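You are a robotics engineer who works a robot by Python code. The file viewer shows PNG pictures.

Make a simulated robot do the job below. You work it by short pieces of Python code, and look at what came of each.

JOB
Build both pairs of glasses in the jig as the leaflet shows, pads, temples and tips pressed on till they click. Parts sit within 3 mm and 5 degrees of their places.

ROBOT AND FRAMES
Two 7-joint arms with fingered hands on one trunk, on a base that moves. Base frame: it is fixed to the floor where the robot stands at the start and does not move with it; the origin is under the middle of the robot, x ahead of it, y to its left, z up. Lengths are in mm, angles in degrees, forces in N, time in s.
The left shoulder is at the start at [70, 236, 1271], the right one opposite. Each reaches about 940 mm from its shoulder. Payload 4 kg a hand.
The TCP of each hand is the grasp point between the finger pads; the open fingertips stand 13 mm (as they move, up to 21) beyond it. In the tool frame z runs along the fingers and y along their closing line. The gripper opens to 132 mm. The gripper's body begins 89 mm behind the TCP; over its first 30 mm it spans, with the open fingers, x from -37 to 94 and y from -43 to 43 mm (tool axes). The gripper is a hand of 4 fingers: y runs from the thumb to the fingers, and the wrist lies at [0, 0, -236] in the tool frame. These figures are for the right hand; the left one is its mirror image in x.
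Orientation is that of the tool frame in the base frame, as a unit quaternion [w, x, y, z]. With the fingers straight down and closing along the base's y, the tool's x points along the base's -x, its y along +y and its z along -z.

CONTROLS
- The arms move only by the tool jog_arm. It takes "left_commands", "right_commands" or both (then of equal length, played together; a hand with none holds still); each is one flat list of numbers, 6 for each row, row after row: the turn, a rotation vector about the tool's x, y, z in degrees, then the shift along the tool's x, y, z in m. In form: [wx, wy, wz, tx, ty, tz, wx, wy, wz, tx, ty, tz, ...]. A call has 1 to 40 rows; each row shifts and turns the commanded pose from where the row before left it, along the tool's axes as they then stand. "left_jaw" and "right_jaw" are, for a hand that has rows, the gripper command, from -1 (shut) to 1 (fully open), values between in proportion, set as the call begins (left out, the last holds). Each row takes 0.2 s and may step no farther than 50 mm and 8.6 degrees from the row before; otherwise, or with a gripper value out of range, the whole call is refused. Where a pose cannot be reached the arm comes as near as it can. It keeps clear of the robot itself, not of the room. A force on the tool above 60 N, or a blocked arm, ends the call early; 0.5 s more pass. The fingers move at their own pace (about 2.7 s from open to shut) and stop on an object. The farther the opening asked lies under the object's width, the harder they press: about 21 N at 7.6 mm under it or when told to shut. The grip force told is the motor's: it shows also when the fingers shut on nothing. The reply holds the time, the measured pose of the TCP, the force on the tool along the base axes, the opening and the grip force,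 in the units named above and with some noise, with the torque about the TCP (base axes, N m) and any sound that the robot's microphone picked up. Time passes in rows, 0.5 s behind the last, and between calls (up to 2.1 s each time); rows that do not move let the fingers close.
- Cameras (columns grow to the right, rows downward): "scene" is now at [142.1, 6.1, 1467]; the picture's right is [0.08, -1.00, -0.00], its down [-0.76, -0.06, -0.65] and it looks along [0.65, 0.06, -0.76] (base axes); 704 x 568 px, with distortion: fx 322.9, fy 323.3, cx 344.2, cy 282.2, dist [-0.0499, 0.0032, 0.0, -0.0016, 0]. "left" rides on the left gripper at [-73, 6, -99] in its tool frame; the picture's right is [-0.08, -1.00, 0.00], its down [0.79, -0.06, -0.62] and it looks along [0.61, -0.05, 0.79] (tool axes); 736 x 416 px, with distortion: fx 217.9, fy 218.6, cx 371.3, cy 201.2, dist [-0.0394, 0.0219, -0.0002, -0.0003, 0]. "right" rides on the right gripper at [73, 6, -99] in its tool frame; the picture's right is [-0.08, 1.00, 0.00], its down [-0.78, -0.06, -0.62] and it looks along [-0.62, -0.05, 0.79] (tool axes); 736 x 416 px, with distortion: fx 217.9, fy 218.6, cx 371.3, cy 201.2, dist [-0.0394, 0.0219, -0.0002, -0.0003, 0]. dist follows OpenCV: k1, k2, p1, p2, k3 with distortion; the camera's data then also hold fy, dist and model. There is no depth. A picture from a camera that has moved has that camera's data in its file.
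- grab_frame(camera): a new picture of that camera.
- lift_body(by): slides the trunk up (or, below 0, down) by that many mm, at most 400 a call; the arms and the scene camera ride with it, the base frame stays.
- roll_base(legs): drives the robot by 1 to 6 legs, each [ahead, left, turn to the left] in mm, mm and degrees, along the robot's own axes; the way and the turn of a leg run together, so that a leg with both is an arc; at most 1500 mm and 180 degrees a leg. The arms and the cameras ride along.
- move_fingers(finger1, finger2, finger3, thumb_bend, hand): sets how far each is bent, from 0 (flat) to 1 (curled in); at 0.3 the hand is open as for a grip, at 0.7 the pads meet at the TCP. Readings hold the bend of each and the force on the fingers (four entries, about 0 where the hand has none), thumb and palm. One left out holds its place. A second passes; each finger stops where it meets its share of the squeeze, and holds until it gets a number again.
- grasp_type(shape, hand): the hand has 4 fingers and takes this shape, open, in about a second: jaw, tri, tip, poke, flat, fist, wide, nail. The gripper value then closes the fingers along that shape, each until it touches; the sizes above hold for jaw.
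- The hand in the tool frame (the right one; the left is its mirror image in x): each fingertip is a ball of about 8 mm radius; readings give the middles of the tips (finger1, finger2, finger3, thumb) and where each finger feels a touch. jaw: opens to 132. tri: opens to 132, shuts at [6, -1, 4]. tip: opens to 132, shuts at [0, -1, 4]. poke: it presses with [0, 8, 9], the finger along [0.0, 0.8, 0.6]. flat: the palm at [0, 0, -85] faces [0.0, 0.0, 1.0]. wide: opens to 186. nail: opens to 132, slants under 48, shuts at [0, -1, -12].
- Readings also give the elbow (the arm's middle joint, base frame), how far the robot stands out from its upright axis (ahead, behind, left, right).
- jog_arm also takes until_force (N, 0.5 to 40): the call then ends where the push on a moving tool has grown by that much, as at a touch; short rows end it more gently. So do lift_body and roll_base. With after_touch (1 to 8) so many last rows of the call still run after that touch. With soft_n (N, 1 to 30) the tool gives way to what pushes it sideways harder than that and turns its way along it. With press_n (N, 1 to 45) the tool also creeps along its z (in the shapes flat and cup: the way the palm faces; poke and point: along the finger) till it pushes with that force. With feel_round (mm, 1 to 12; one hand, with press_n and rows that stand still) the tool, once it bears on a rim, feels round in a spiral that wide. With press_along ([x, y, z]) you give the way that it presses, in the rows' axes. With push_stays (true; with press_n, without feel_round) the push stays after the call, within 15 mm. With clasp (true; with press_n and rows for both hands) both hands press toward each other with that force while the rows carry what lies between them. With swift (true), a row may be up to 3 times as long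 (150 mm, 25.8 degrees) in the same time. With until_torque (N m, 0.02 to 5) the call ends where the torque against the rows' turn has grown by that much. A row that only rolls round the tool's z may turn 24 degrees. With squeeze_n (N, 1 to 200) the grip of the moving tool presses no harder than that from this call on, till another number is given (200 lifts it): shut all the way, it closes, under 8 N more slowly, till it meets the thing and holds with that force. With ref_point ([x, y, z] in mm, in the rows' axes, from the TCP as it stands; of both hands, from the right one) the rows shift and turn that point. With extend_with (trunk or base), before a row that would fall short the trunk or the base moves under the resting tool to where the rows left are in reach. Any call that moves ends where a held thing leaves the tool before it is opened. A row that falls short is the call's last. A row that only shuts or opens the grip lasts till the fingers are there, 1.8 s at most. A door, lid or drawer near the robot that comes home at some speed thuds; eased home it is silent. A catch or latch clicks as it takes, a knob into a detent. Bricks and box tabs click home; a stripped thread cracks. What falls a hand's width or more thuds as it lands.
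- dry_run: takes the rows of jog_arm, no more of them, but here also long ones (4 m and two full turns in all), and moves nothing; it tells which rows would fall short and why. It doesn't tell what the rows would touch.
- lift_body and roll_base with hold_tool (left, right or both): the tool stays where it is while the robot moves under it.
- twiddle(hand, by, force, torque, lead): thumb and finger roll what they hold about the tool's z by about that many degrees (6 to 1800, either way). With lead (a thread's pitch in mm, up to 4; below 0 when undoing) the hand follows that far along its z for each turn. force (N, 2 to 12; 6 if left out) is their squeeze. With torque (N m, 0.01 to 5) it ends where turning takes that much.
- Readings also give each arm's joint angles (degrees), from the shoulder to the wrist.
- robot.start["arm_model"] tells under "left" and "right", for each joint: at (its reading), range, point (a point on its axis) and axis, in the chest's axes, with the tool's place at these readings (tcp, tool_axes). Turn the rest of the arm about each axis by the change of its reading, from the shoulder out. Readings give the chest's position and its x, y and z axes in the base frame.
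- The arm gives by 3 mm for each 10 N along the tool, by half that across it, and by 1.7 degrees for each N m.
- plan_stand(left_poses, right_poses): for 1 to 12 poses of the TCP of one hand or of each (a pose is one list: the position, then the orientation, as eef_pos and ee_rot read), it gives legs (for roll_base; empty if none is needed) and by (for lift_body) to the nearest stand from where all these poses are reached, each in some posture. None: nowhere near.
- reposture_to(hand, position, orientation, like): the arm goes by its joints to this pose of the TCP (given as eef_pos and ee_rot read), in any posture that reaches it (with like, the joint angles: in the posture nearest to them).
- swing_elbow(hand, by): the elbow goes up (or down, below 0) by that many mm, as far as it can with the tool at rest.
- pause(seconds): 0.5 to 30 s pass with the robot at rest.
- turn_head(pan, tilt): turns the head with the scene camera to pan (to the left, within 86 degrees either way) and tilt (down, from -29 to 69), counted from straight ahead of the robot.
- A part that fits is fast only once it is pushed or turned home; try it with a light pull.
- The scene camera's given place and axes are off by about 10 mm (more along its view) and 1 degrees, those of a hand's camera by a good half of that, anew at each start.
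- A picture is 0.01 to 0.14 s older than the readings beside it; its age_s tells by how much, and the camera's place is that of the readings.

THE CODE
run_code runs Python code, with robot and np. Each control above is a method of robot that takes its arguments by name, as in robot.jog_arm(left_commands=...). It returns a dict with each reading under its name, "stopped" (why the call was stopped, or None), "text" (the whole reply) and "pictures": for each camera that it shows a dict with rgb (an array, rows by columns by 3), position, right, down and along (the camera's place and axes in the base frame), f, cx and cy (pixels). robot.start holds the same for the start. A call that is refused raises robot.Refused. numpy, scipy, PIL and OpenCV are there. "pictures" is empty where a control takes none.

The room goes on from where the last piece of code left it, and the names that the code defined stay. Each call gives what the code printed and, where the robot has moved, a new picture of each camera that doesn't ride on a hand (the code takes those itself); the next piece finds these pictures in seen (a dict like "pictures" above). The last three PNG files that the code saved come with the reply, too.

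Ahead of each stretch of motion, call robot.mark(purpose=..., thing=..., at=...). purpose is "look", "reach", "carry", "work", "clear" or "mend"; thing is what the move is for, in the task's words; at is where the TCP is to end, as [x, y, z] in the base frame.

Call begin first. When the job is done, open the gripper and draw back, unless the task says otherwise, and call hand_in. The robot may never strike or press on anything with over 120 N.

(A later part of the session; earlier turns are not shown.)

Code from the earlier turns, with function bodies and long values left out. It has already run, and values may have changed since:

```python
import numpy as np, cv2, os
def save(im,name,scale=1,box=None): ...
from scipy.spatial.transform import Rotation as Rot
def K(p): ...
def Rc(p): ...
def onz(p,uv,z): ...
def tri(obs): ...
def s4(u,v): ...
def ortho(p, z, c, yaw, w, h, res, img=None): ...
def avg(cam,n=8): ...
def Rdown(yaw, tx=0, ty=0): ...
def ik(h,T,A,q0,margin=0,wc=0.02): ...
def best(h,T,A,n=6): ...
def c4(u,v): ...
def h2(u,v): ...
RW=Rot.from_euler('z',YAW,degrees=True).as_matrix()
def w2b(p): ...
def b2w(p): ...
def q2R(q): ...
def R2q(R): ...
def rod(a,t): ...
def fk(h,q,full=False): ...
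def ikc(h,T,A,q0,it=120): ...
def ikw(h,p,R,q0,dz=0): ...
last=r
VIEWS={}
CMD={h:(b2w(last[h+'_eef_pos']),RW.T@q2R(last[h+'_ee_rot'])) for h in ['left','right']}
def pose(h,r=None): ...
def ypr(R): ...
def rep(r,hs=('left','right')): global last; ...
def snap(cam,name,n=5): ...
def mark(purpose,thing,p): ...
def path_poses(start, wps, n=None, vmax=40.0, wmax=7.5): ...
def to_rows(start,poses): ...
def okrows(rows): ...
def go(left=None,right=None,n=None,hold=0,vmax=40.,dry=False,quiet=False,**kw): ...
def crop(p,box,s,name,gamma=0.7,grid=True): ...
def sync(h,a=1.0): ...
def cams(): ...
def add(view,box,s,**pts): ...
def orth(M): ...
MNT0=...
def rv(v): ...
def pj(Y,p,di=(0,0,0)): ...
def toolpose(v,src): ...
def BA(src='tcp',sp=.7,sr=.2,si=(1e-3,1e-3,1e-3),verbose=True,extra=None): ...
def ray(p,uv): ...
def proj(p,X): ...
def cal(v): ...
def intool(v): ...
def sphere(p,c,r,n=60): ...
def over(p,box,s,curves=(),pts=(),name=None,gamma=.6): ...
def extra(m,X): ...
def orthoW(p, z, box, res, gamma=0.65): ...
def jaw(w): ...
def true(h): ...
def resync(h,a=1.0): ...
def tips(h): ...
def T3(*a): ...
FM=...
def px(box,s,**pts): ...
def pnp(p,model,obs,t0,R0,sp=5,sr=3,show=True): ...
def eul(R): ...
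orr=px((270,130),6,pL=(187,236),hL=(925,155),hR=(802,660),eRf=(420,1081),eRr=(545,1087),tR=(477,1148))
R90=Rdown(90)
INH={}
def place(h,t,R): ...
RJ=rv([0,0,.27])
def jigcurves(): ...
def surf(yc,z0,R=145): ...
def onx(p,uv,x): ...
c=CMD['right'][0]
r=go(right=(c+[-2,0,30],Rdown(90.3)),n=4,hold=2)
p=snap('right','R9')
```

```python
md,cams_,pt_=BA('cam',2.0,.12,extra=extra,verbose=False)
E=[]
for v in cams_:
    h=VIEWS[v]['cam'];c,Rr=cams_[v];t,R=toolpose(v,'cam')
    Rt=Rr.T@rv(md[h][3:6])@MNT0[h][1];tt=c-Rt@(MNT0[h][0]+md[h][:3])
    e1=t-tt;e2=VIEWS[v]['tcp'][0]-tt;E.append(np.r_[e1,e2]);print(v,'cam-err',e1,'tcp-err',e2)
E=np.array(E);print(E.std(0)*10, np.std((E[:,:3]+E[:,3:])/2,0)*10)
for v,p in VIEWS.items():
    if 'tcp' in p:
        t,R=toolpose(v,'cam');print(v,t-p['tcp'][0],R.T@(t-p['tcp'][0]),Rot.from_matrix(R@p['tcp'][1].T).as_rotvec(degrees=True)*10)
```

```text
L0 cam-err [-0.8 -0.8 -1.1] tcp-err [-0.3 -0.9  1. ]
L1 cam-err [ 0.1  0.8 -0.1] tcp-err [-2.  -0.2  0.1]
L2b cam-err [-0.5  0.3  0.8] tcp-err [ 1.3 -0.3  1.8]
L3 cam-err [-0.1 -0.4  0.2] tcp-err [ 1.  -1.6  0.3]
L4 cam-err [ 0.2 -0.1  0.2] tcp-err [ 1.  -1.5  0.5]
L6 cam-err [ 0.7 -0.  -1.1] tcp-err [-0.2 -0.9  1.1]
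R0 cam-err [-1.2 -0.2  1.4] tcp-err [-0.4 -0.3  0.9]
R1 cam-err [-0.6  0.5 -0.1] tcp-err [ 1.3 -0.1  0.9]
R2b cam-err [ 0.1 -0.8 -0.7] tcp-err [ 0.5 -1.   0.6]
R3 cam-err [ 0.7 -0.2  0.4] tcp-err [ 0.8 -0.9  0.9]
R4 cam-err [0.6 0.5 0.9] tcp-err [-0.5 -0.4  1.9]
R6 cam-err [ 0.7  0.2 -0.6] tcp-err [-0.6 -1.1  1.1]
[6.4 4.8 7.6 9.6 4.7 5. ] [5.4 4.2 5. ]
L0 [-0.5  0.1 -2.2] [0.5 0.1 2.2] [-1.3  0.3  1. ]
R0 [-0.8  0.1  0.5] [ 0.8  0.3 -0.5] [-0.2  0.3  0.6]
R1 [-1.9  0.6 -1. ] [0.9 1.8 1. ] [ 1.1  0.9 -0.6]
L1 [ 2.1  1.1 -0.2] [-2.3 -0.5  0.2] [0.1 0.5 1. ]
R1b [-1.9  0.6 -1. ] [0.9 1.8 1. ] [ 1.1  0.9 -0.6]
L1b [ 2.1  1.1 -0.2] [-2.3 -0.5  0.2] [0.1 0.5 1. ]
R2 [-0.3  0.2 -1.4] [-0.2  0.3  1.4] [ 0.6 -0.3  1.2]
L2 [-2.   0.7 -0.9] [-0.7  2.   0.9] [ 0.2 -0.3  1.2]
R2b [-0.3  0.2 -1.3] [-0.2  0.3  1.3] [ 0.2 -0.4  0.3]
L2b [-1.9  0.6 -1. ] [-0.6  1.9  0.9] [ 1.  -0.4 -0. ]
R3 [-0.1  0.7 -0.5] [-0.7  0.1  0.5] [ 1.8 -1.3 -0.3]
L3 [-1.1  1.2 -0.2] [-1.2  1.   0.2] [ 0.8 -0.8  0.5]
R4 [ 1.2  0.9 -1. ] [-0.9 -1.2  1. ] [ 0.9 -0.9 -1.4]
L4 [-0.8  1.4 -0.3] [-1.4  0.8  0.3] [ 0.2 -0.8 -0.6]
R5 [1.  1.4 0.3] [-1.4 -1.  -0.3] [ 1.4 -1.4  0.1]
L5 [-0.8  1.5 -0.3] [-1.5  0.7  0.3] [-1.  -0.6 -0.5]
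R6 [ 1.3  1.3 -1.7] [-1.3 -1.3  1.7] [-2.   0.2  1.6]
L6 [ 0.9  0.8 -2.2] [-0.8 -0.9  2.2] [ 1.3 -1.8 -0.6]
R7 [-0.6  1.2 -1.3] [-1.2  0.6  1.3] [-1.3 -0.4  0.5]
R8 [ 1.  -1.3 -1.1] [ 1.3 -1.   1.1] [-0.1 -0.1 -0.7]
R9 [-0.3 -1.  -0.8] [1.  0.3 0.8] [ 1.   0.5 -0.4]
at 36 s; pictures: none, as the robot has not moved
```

```python
BIAS=np.array([-.2,.6,-.9])
def avgR(A,B): return A@Rot.from_rotvec(.5*Rot.from_matrix(A.T@B).as_rotvec()).as_matrix()
def toolpose(v,src=None):
    p=VIEWS[v];m,M=MNT0[p['cam']];R=Rc(p).T@M;t=p['position']-R@m
    return (t+p['tcp'][0]+BIAS)/2,avgR(R,p['tcp'][1])
def true(h):
    p=robot.grab_frame(camera=h)['pictures'][h];m,M=MNT0[h]
    R=RW.T@Rc(p).T@M;t=b2w(p['position'])-R@m;t2,R2=pose(h)
    return (t+t2+BIAS)/2,avgR(R,R2)
def go(left=None,right=None,n=None,hold=0,vmax=30.,dry=False,a=.4,**kw):
    tg={h:w for h,w in [('left',left),('right',right)] if w is not None}
    tg={h:([w] if isinstance(w,tuple) else w) for h,w in tg.items()}
    N=n or max(len(path_poses(CMD[h],w,vmax=vmax)) for h,w in tg.items())
    while True:
        rows={h:to_rows(CMD[h],path_poses(CMD[h],w,N,vmax=vmax)) for h,w in tg.items()}
        if all(okrows(x) for x in rows.values()): break
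        N+=1
    args={h+'_commands':np.vstack([x,np.zeros((hold,6))]).ravel().tolist() for h,x in rows.items()}
    if dry:
        r=robot.dry_run(**args); print(r['text']); return r
    dense={h:path_poses(CMD[h],w,400,vmax=vmax) for h,w in tg.items()}
    r=robot.jog_arm(**args,**kw)
    rep(r,())
    for h,w in tg.items():
        t,R=true(h)
        if r['stopped'] is None and 'press_n' not in kw and 'soft_n' not in kw:
            CMD[h]=(np.array(w[-1][0],float),w[-1][1]);print('  err',t-CMD[h][0],ypr(R)-ypr(CMD[h][1]));resync(h,a)
        elif 'press_n' in kw or 'soft_n' in kw: CMD[h]=(t,R)
        else:
            CMD[h]=min(dense[h],key=lambda q:np.linalg.norm(q[0]-t));resync(h,a)
        T=np.array(r[h+'_fingertips'])
        print(' ',h,t,ypr(R),'F',RW.T@np.array(r[h+'_contact_force']),'M',RW.T@np.array(r[h+'_moment'])*1000,'w',r[h+'_grip_width'],'g',r[h+'_grip_force'],'ff',r[h+'_finger forces'],'q',np.round(r[h+'_joint angles']))
        print('    tips',T[[1,3]].ravel(),'W',(t+T[[1,3]]@R.T).ravel(),'spare',T[[0,2],1:].ravel())
    return r
def rep(r,hs=()):
    global last
    last=r
    print('t',r['clock'],'stopped',r['stopped'])
    for h in hs:
        p,R=true(h)
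        print(' ',h,p,ypr(R),'F',RW.T@np.array(r[h+'_contact_force']),'w',r[h+'_grip_width'],'g',r[h+'_grip_force'])
    known=('clock','left_','right_','trunk','robot x','stands','chest','head','left joints allow','right joints allow','stopped in')
    for l in r['text'].split('\n'):
        if not l.startswith(known): print('  >>',l)
MD,CAMS,PT=BA('avg',.5,.1,extra=extra)
for h,v,o in [('left','L6',orr)]:
    t,R=pnp(intool(v),FM,o,R90.T@np.array([-13,0,24.]),R90.T);INH[h]=(t,R)
for h in ['left','right']: CMD[h]=true(h)
tp,tR=place('left',(-31.2,25,850.3),RJ);print(tp,ypr(tR))
mark('carry','the red frame (the right hand heads for the amber lens)',tp)
r=go(left=[((-32,190,884),tR),((-24,70,884),tR),(tp+[0,0,50],tR),(tp+[0,0,18],tR)],
     right=[((88,22,880),Rdown(90)),((42,-60,885),Rdown(90)),((35,-165,880),Rdown(90)),((60,-214,852),Rdown(90))],vmax=26,hold=2,right_jaw=jaw(34))
p=snap('right','R10'); save(p['rgb'],'r.png',2)
p=snap('left','L10'); save(p['rgb'],'l.png',2)
```

```text
avg cost 270.3
  right [ 0.42  1.69  3.   -0.29 -0.16  0.17  0.   -0.   -0.  ] +- [0.46 0.53 0.61 0.1  0.11 0.1  0.   0.   0.  ]
  left [-1.63  1.88 -2.35 -0.37  0.07  0.1   0.    0.   -0.  ] +- [0.5  0.57 0.65 0.1  0.1  0.09 0.   0.   0.  ]
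  L0 [ 0.01  0.35  0.21  0.04  0.05 -0.03] rms 0.3 []
  L1 [ 0.67 -0.6   0.12  0.01 -0.14  0.04] rms 0.45 [('bRL', array([1., 0.])), ('kRLr', array([ 1.8, -0.1])), ('reLfi', array([0. , 1.6]))]
  L2b [-0.11 -0.43 -0.63 -0.01  0.03 -0.04] rms 0.34 [('FLri', array([-1.2,  0. ]))]
  L3 [-0.08  0.38  0.08 -0.02 -0.01 -0.04] rms 0.31 [('FLri', array([-0.9, -0.4]))]
  L4 [-0.23  0.2  -0.   -0.03  0.03  0.06] rms 0.13 []
  L6 [-0.04 -0.07  0.16  0.02 -0.02  0.01] rms 0.44 [('RLfo', array([1.4, 0.3]))]
  R0 [ 0.41  0.1  -0.27 -0.04  0.02 -0.05] rms 0.37 [('FRfo', array([-1.1,  0.3]))]
  R1 [-0.29 -0.33  0.15  0.11 -0.02 -0.08] rms 0.29 []
  R2b [ 0.02  0.53  0.53 -0.13 -0.02 -0.02] rms 0.37 [('FRri', array([ 1.2, -0.3])), ('FRro', array([-1. ,  0.1])), ('beRri', array([1. , 0.2])), ('wbL', array([-1.1, -0. ]))]
  R3 [-0.48  0.18 -0.02  0.01  0.02  0.05] rms 0.43 [('FRfi', array([-1. , -0.4])), ('FRri', array([ 1.4, -0.1])), ('kRLr', array([0.9, 0. ]))]
  R4 [ 0.27 -0.44 -0.68 -0.02 -0.06 -0.01] rms 0.15 []
  R6 [-0.06  0.08  0.19  0.07  0.04  0.11] rms 0.33 [('RRfo', array([-1. ,  0.1]))]
res {'pL': [-0.7, -0.1], 'hL': [1.1, -1.1], 'hR': [0.6, -0.0], 'eRf': [-0.3, 0.2], 'eRr': [0.0, 0.1], 'tR': [-0.1, -0.1], 'eLfi': [0.1, -0.2], 'eLri': [-0.2, 1.2]} sd [0.13, 0.13, 0.42, 0.53, 0.33, 0.1]
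[-19.5  25.  825.9] [90.3  0.2 -0.1]
t 39.7 stopped None
  err [-0.8  0.1 -0.6] [ 0.   0.1 -0. ]
  left [-20.3  25.1 843.3] [90.3  0.3 -0.2] F [0.3 0.  0. ] M [ 25.8 -11.6  30. ] w 32.5 g 10.2 ff [0.0, 9.7, 0.0, 0.0, 9.4, 0.0] q [  92.   16. -113.  106.  -68.   -5.   -0.]
    tips [ -0.1  23.1   5.3   0.3 -26.2   2.9] W [-43.3  25.1 837.9   5.9  25.  840.5] spare [81.3  3.2 81.2  2.9]
  err [ 0.5  0.4 -2.7] [ 0.1  0.3 -0.3]
  right [  60.5 -213.6  849.3] [90.1  0.3 -0.3] F [ 0.1 -0.4  0.6] M [-12.9   5.8 -20. ] w 34.3 g 0.2 ff [0.1, 0.0, 0.0, 0.0, 0.0, 0.1] q [  98.   34. -121.  100.  -62.    2.  -25.]
    tips [ -0.8  25.1   5.3   0.3 -25.4   3.3] W [  35.5 -212.8  843.9   86.  -213.8  846.1] spare [102.4 -12.8 101.  -10. ]
at 40 s; pictures: scene, r.png, l.png
```

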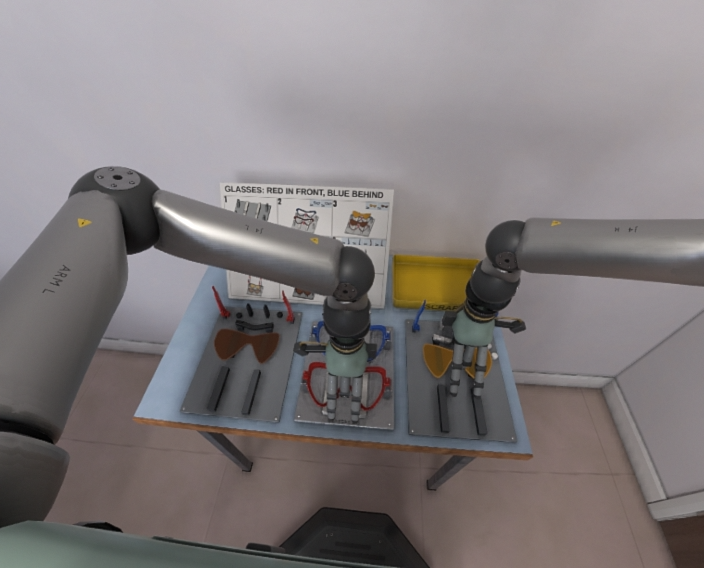

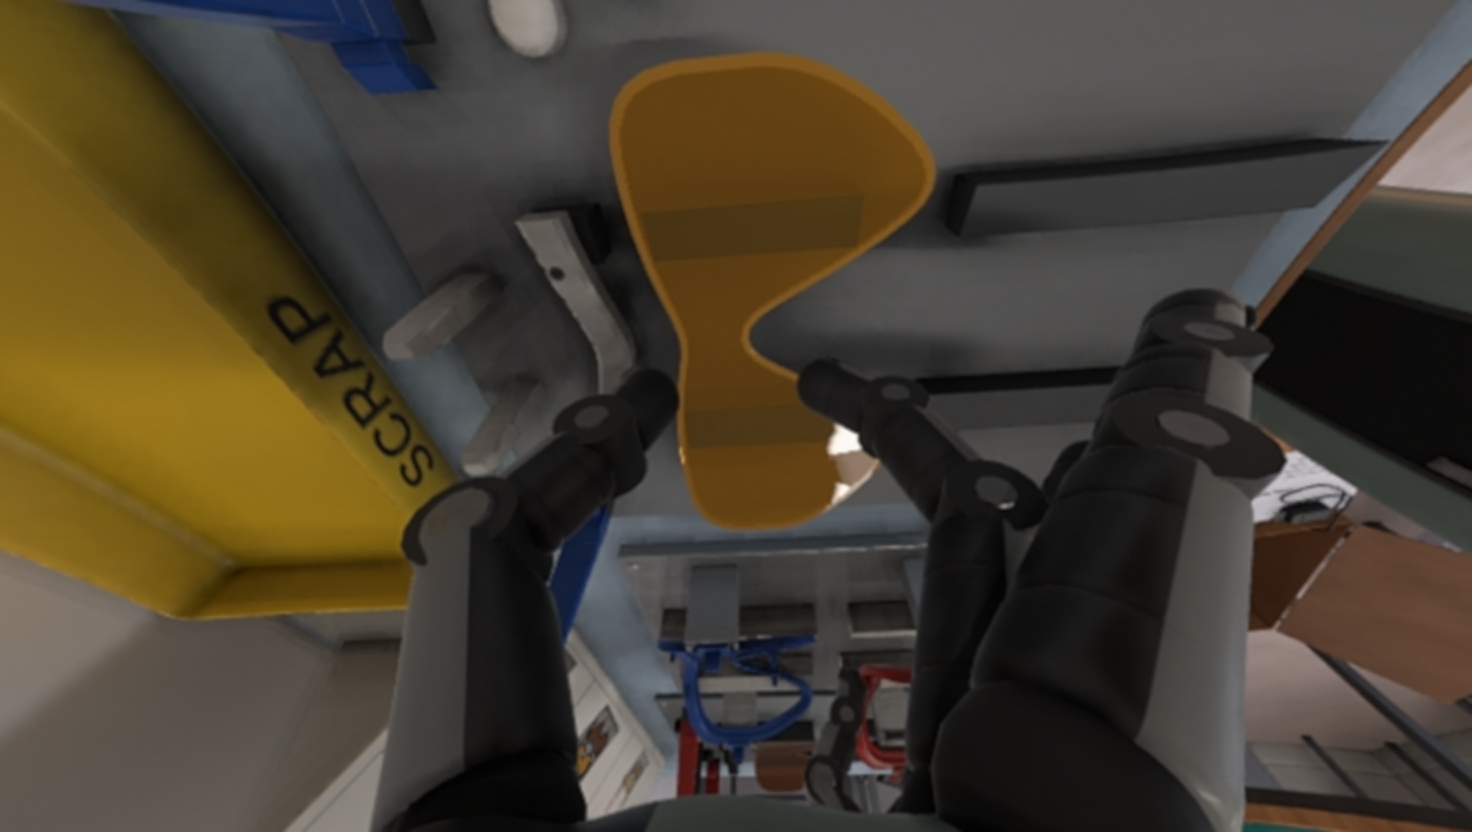

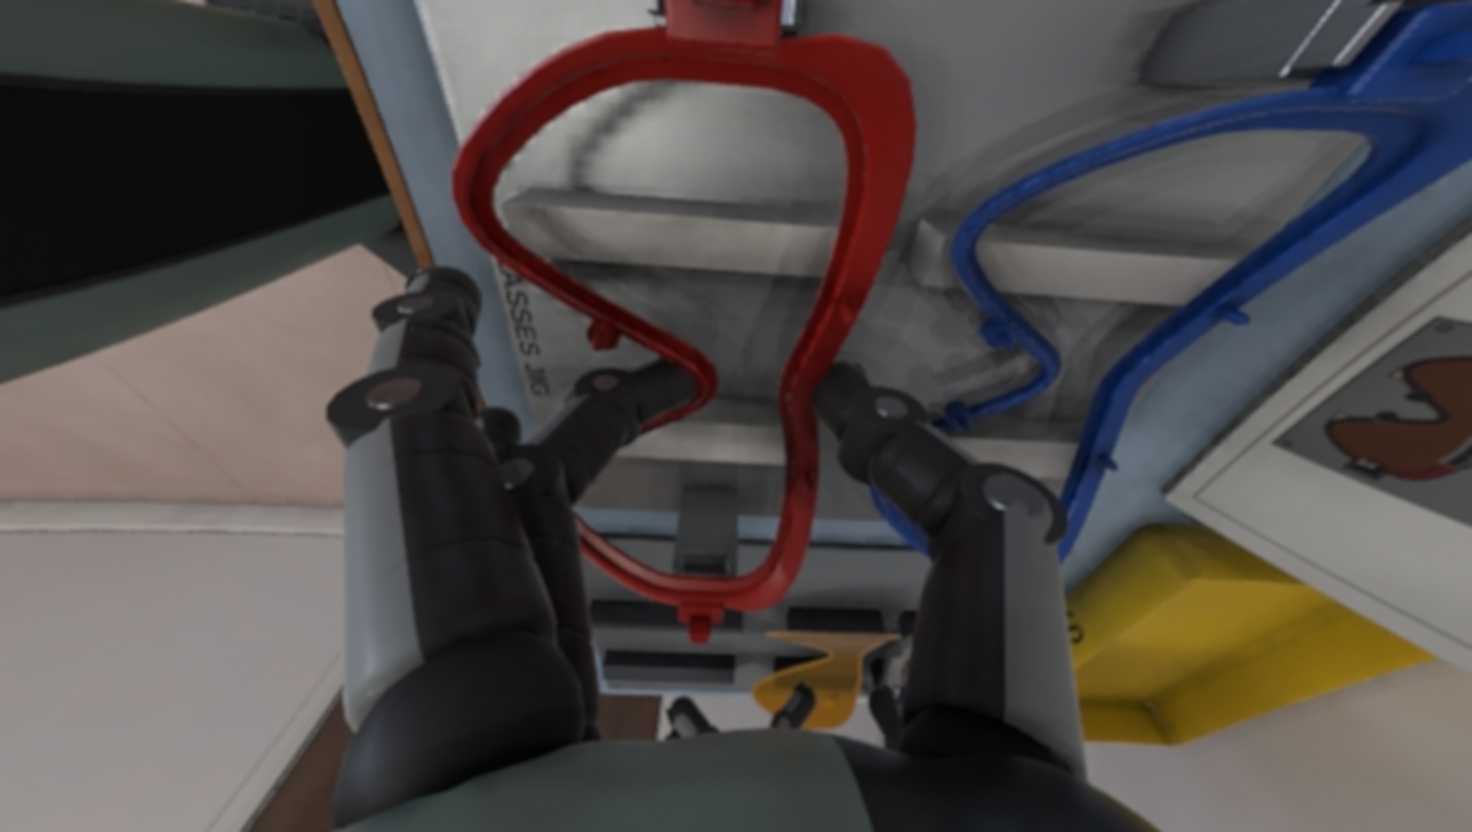

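```python
crop(VIEWS['L10'],(455,130,635,250),8,'a.png',0.55)
def jigcurves():
    C=[]
    for X in [84.6,-31.3]:
        for s in [1,-1]:
            c=np.array([[12,80,0],[12,92,0],[-12,92,0],[-12,80,0]])*[1,s,1];C.append(c@RJ.T+[X,25.2+(X-16.5)*.0047,848])
    for X in [-41.3,75.3]:
        for s in [1,-1]:
            c=np.array([[48.4,28.5,823.2],[48.4,44.6,827.5],[-48.4,44.6,827.5],[-48.4,28.5,823.2],[48.4,28.5,823.2]])*[1,s,1];C.append(c@RJ.T+[X,25.2+(X-16.5)*.0047,0])
    return C
save(np.vstack([over(cal('L10'),np.array((300,0,440,40)),9,jigcurves()),over(cal('L10'),np.array((300,205,440,325)),9,jigcurves())]),'b.png')
over(cal('L10'),np.array((230,80,640,170)),3.5,jigcurves(),name='c.png');
```

```text
at 40 s; pictures: a.png, b.png, c.png
```

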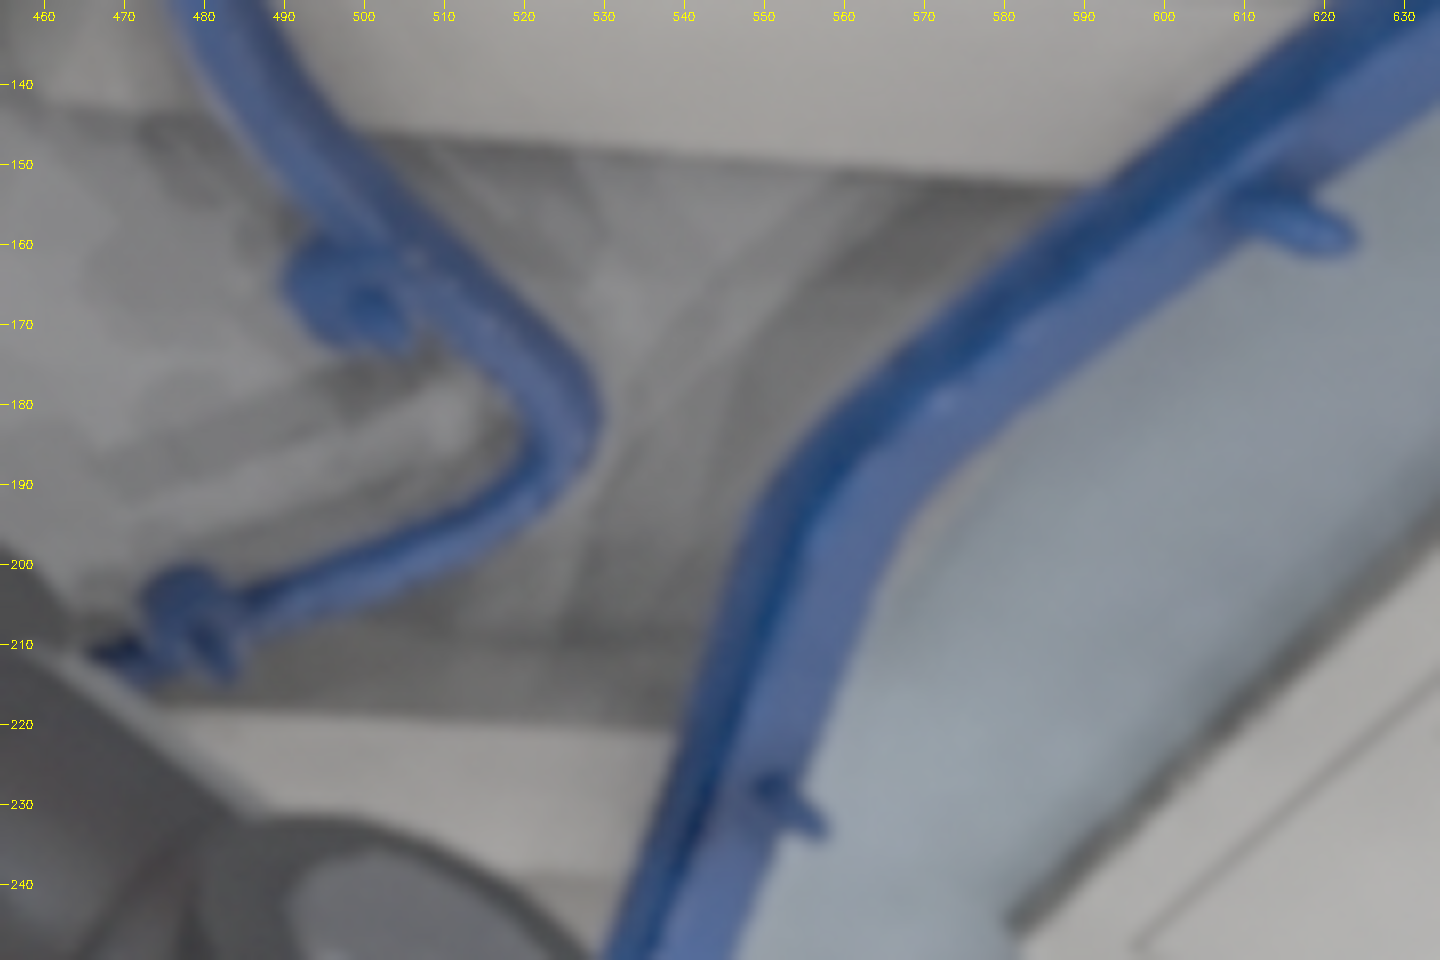

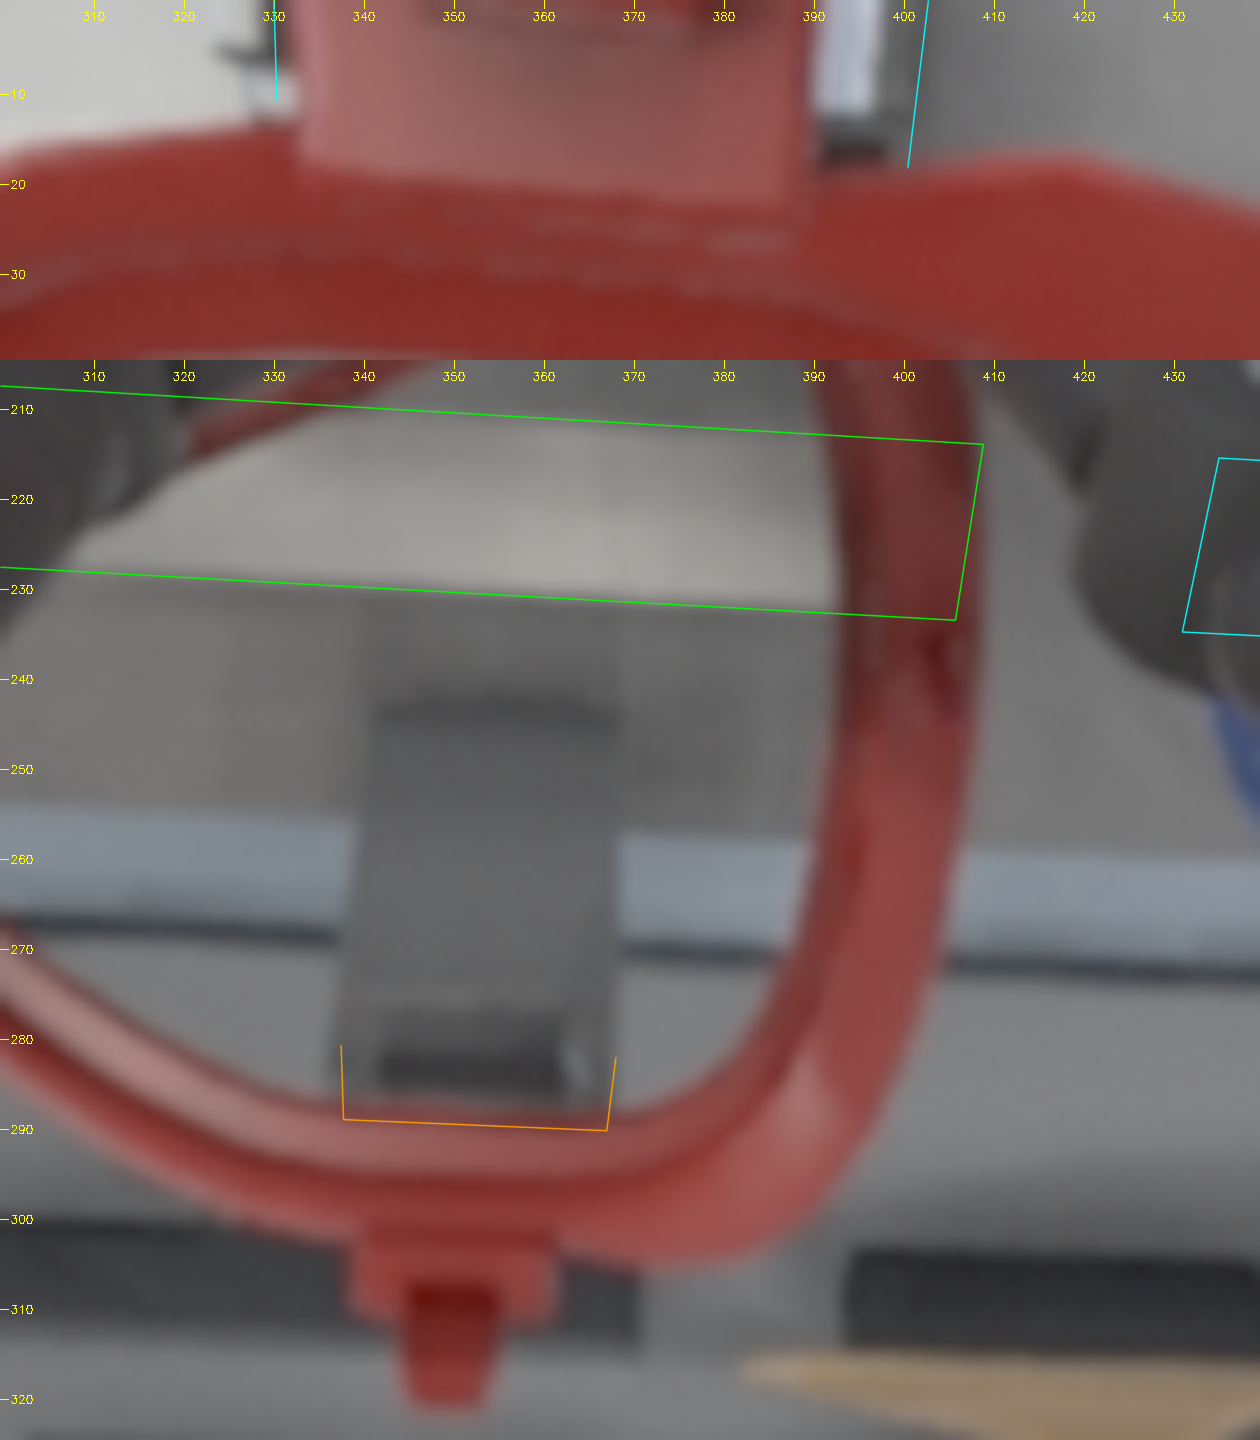

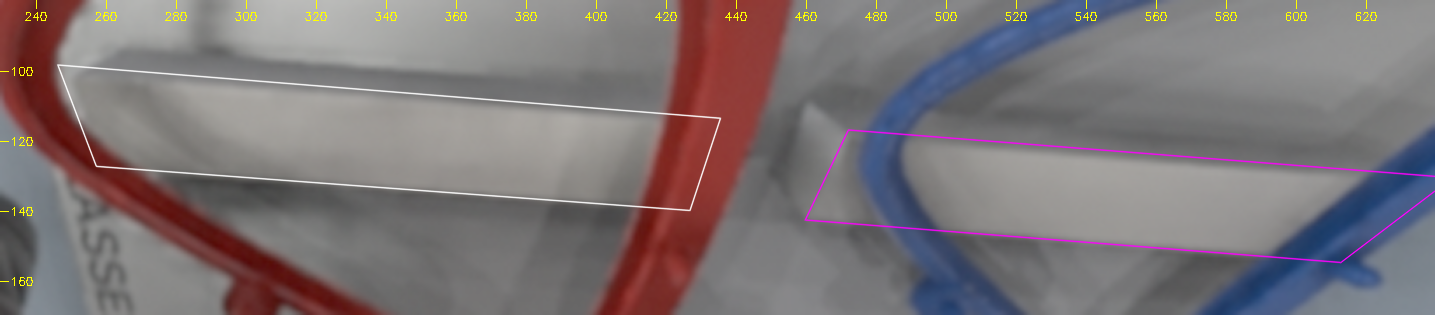

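```python
c,R=CMD['left']
r=go(left=(c+[0,0,-22],R),n=8,until_force=3)
p=snap('left','L11'); save(p['rgb'],'l.png',2)
save(np.vstack([np.hstack([orthoW(cal(v),surf(-214,z0),(0,125,-300,-130),.25) for v in ['R10','R3']]) for z0 in [814.5,819]]),'b.png')
```

```text
t 41.8 stopped stopped in row 8 (left hand): the force on the tool changed by as much as was asked; the commanded pose now lies on the row's line, as far along as the tool got
  left [-19.1  24.7 827.1] [90.3  0.2 -0.1] F [ 0.1 -0.9  0.7] M [ -3.6   9.3 -20. ] w 32.2 g 10.5 ff [0.1, 10.1, 0.0, 0.0, 9.7, 0.0] q [  90.   15. -114.  104.  -67.   -6.   -2.]
    tips [ -0.1  23.1   5.3   0.3 -26.2   2.9] W [-42.2  24.7 821.7   7.1  24.6 824.3] spare [81.3  3.2 81.2  2.9]
at 42 s; pictures: scene, l.png, b.png
```

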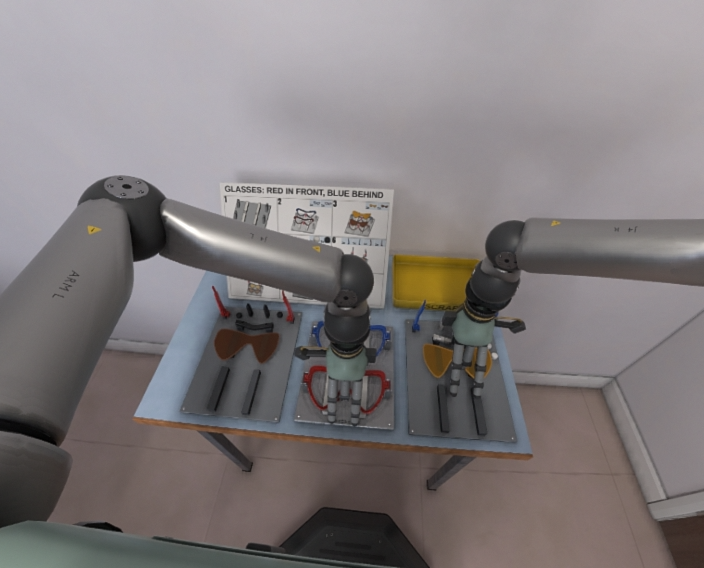

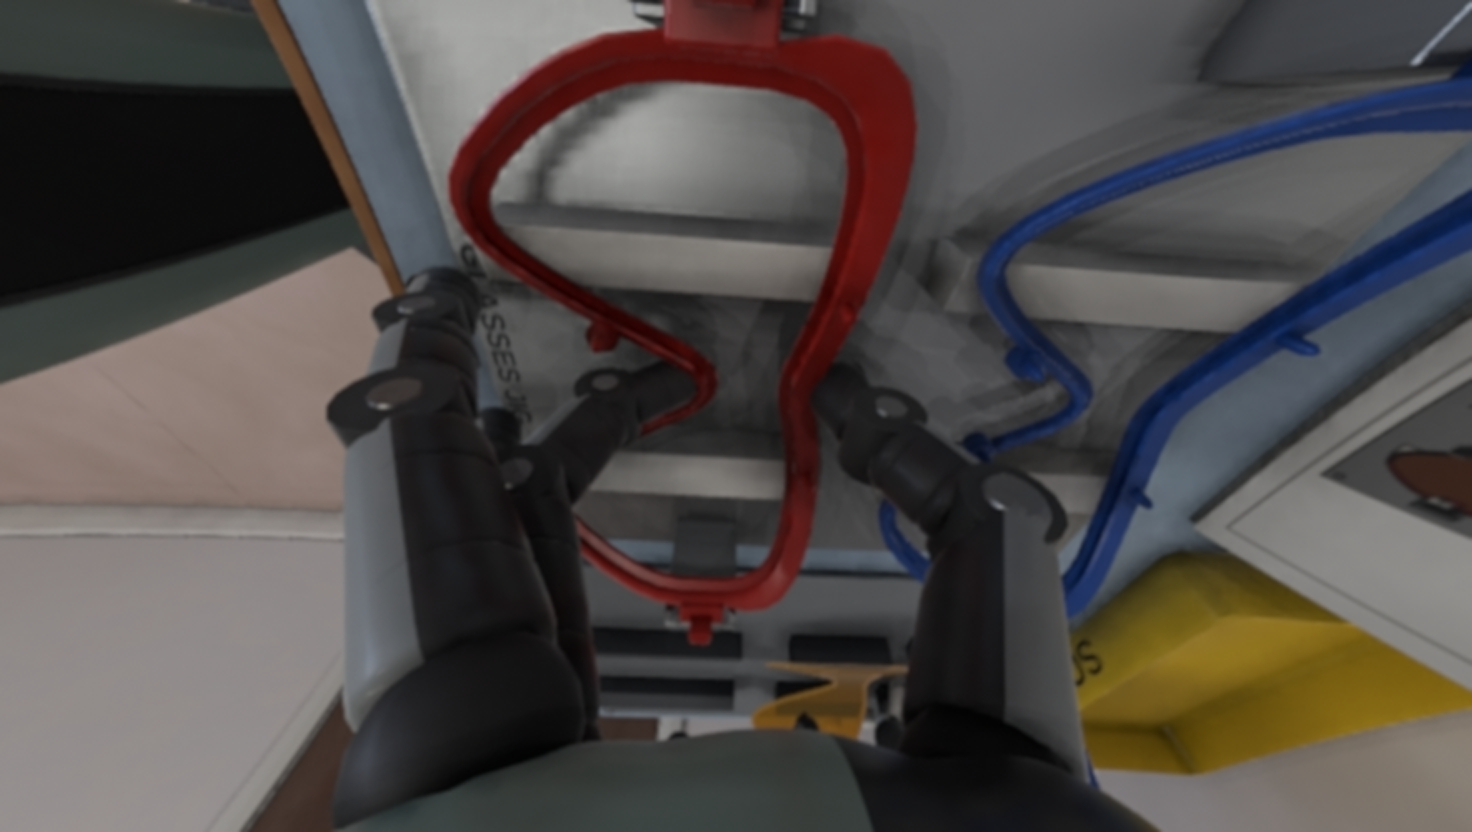

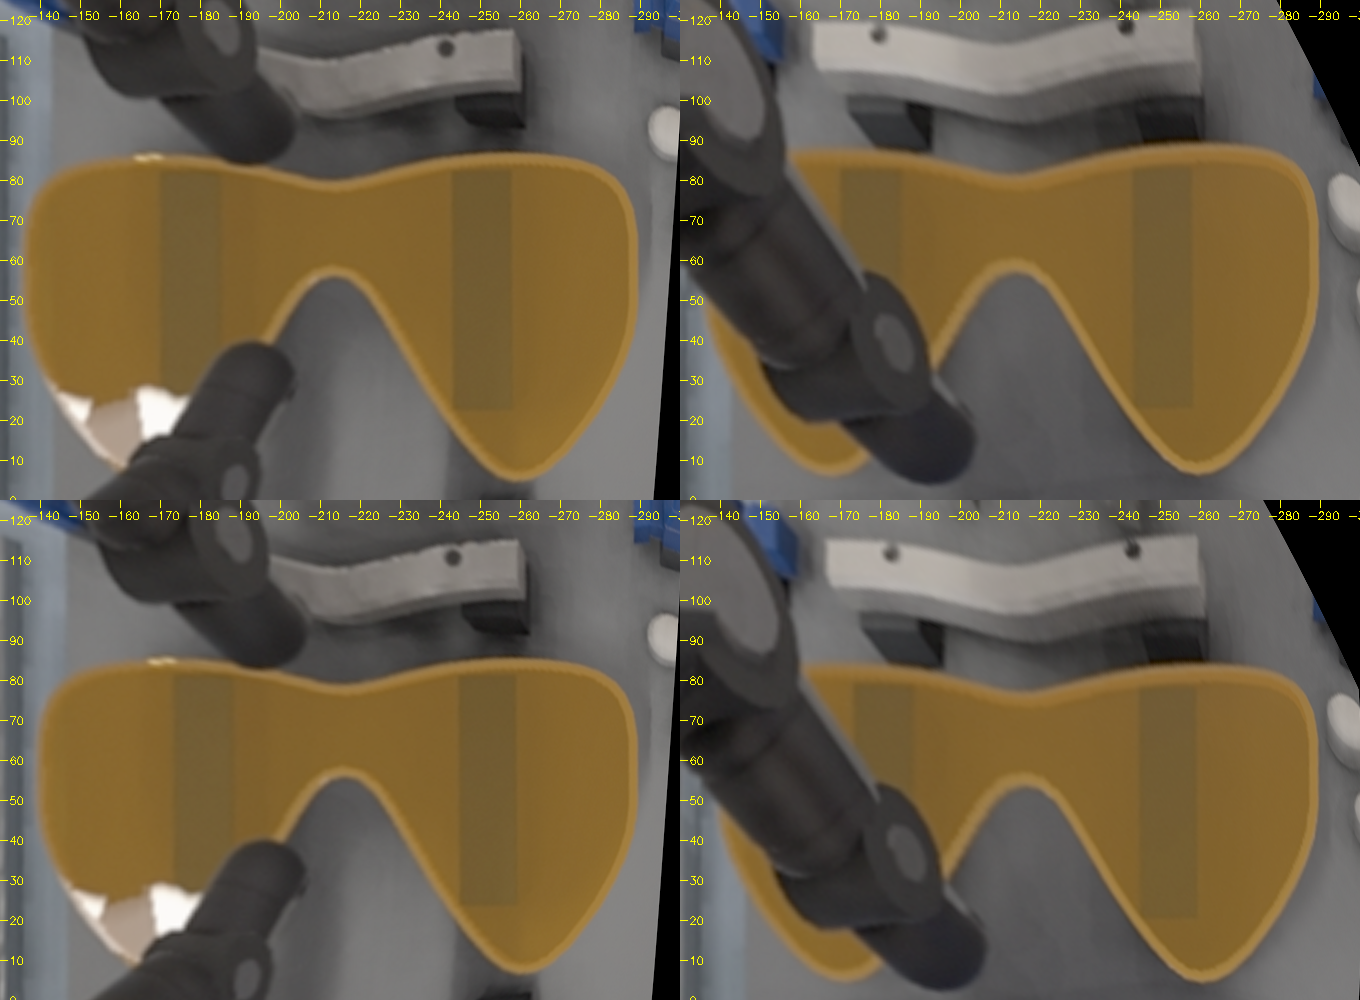

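```python
c,R=CMD['left']
mark('clear','the red frame',c+[-2,0,35])
r=robot.jog_arm(left_commands=[0]*12,left_jaw=jaw(44)); rep(r,['left'])
def thumb_at(h,p,R): return np.array(p,float)-R@np.array(last[h+'_fingertips'][3]),R
RL=Rdown(90,-3.5)
mark('reach','the brown lens and the amber lens',(58,264.5,850))
r=go(left=[(c+[-2,0,28],R),((-15,62,884),R),((28,150,885),RL),((38,222,878),RL),((58,264.5,850),RL)],right=thumb_at('right',(87.3,-214.4,832),RL),vmax=26,hold=2,left_jaw=jaw(34))
p=snap('right','R12'); save(p['rgb'],'r.png',2)
p=snap('left','L12'); save(p['rgb'],'l.png',2)
```

```text
t 43.5 stopped None
  left [-19.   24.8 826.9] [90.3  0.2 -0.1] F [-0.3  0.3  0. ] w 43.8 g 0.1
t 47.4 stopped None
  err [ 2.4 -1.3  0.2] [ 0.1  0.2 -0.2]
  left [ 60.4 263.2 850.2] [90.1 -3.3 -0.2] F [-0.   0.4  0.9] M [18.7  7.1  0. ] w 35.0 g 0.1 ff [0.1, 0.0, 0.1, 0.0, 0.1, 0.0] q [  97.   43. -120.   96.  -66.    5.  -38.]
    tips [ -0.4  25.5   5.6  -0.4 -27.4   4.5] W [ 34.6 263.6 846.1  87.5 263.7 844.1] spare [ 99.8  -9.9 100.3 -10.1]
  err [ 0.6  1.5 -1.1] [ 0.1  0.3 -0.1]
  right [  62.8 -212.6  835.7] [90.1 -3.2 -0.1] F [-0.5  1.  -0.2] M [ 5.8 12.9 10. ] w 34.3 g 0.1 ff [0.0, 0.0, 0.0, 0.1, 0.1, 0.0] q [  96.   31. -122.   95.  -62.    5.  -28.]
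    tips [ -0.8  25.1   5.3   0.3 -25.4   3.3] W [  37.4 -211.8  831.8   88.  -212.8  831. ] spare [102.4 -12.8 101.  -10. ]
at 47 s; pictures: scene, r.png, l.png
```

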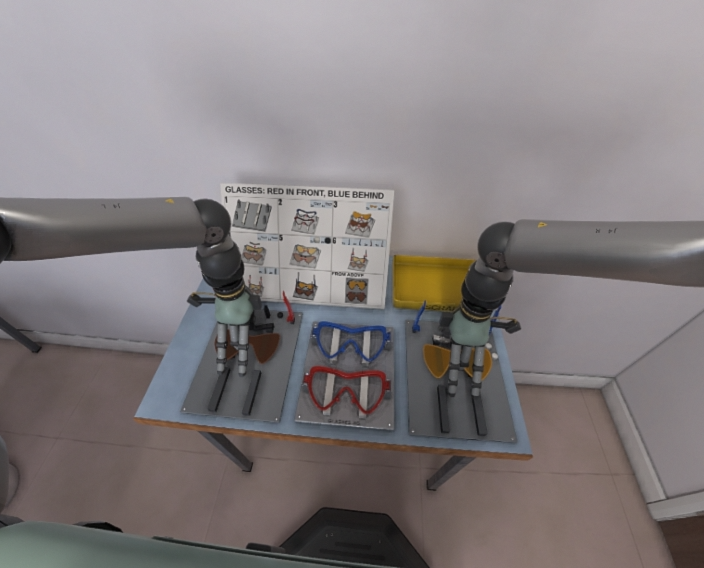

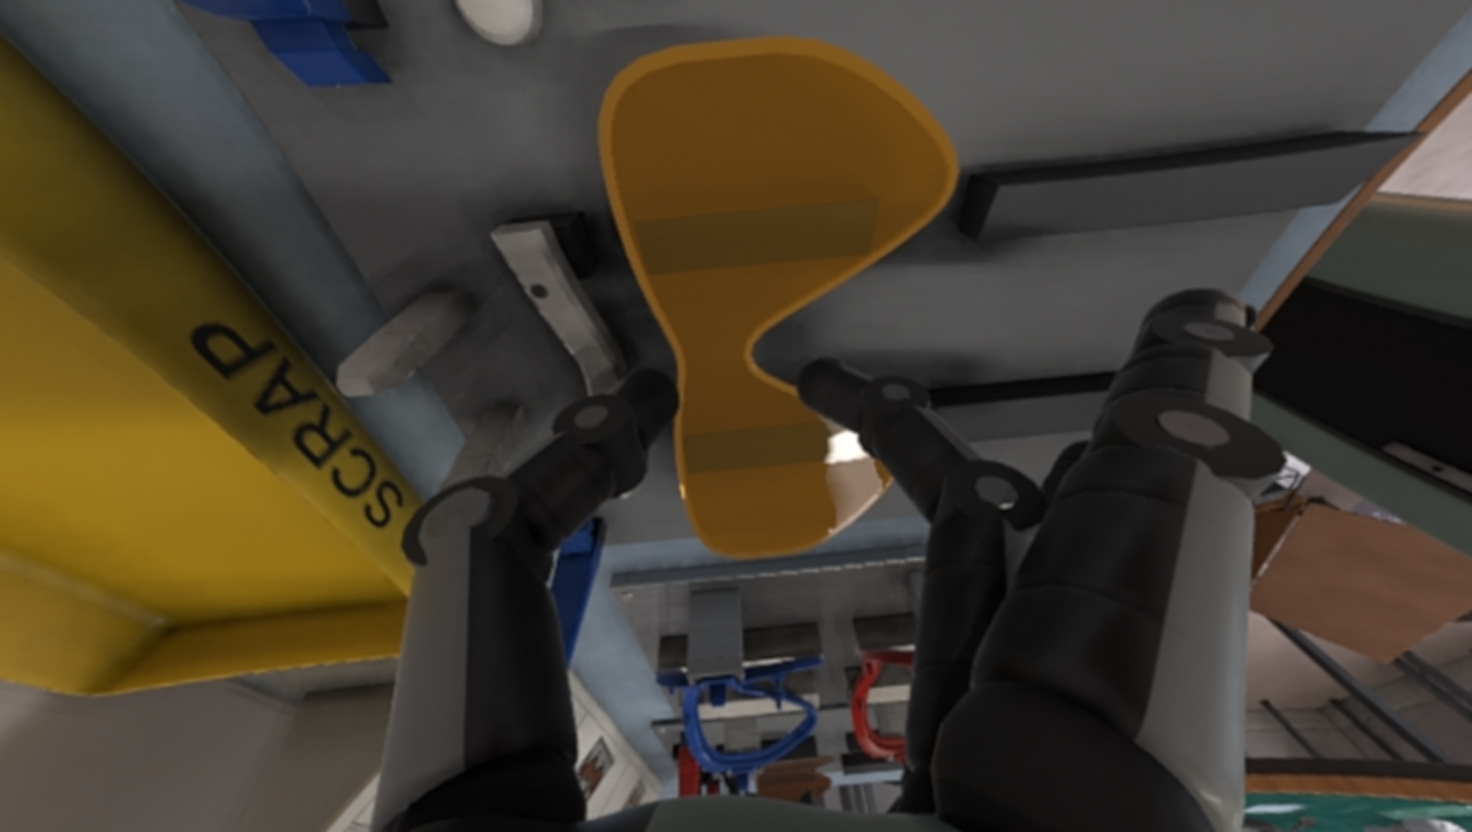

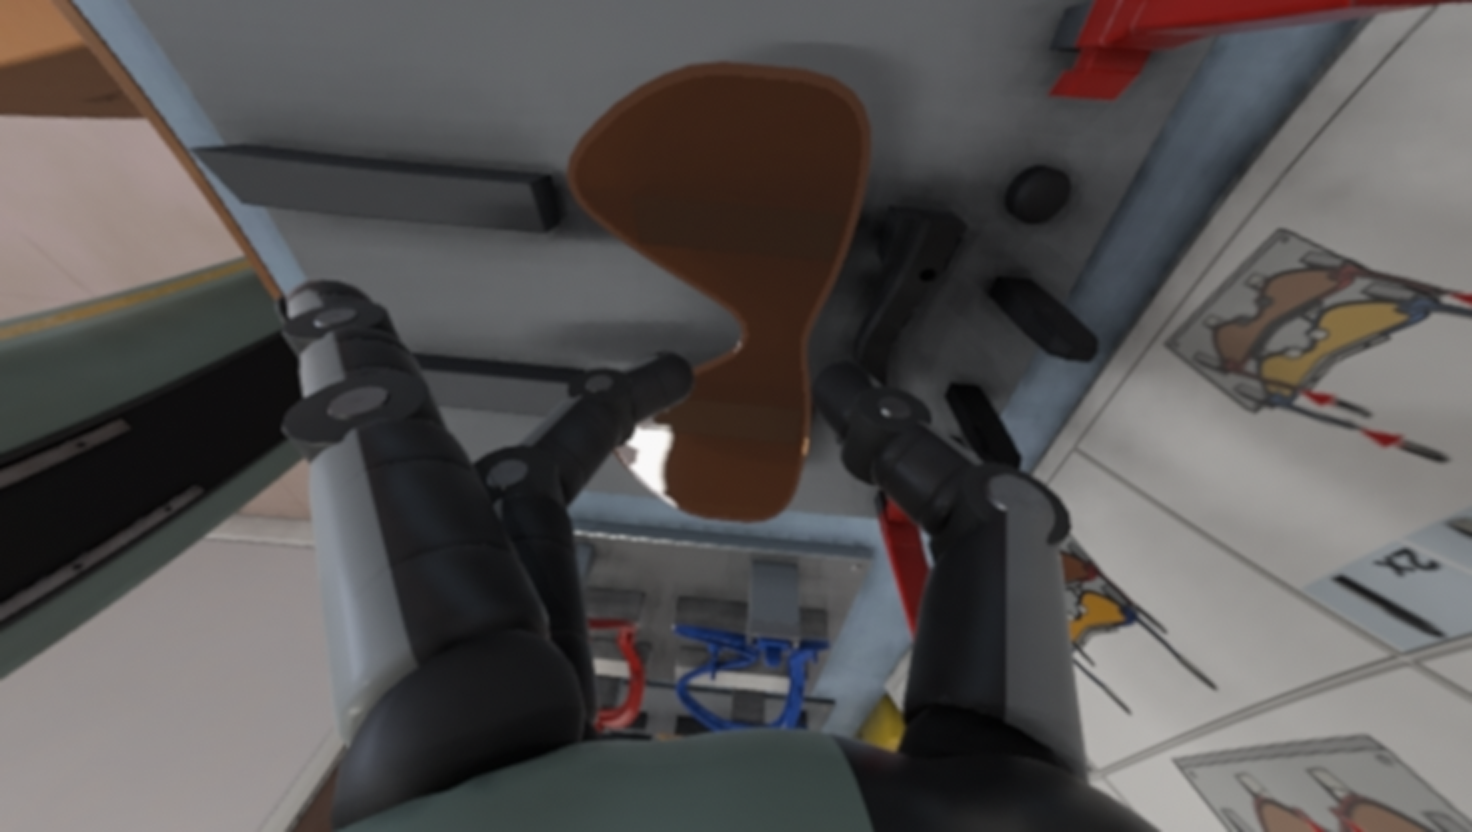

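```python
save(np.vstack([np.hstack([orthoW(cal(v),surf(-214,816.5),(45,120,-265,-190),.16) for v in ['R3','R10','R12']]),np.hstack([orthoW(cal(v),surf(264,816.5),(45,120,240,315),.16,.5) for v in ['L3','L4','L12']])]),'b.png')
ims=[]
for v in ['R12','L12']:
    p=intool(v);T=np.array(p['tips'])
    ims.append(over(p,np.array((290,150,450,230)),8,[sphere(p,T[1],8),sphere(p,T[3],9)],gamma=.5))
save(np.vstack(ims),'a.png')
```

```text
at 47 s; pictures: b.png, a.png
```

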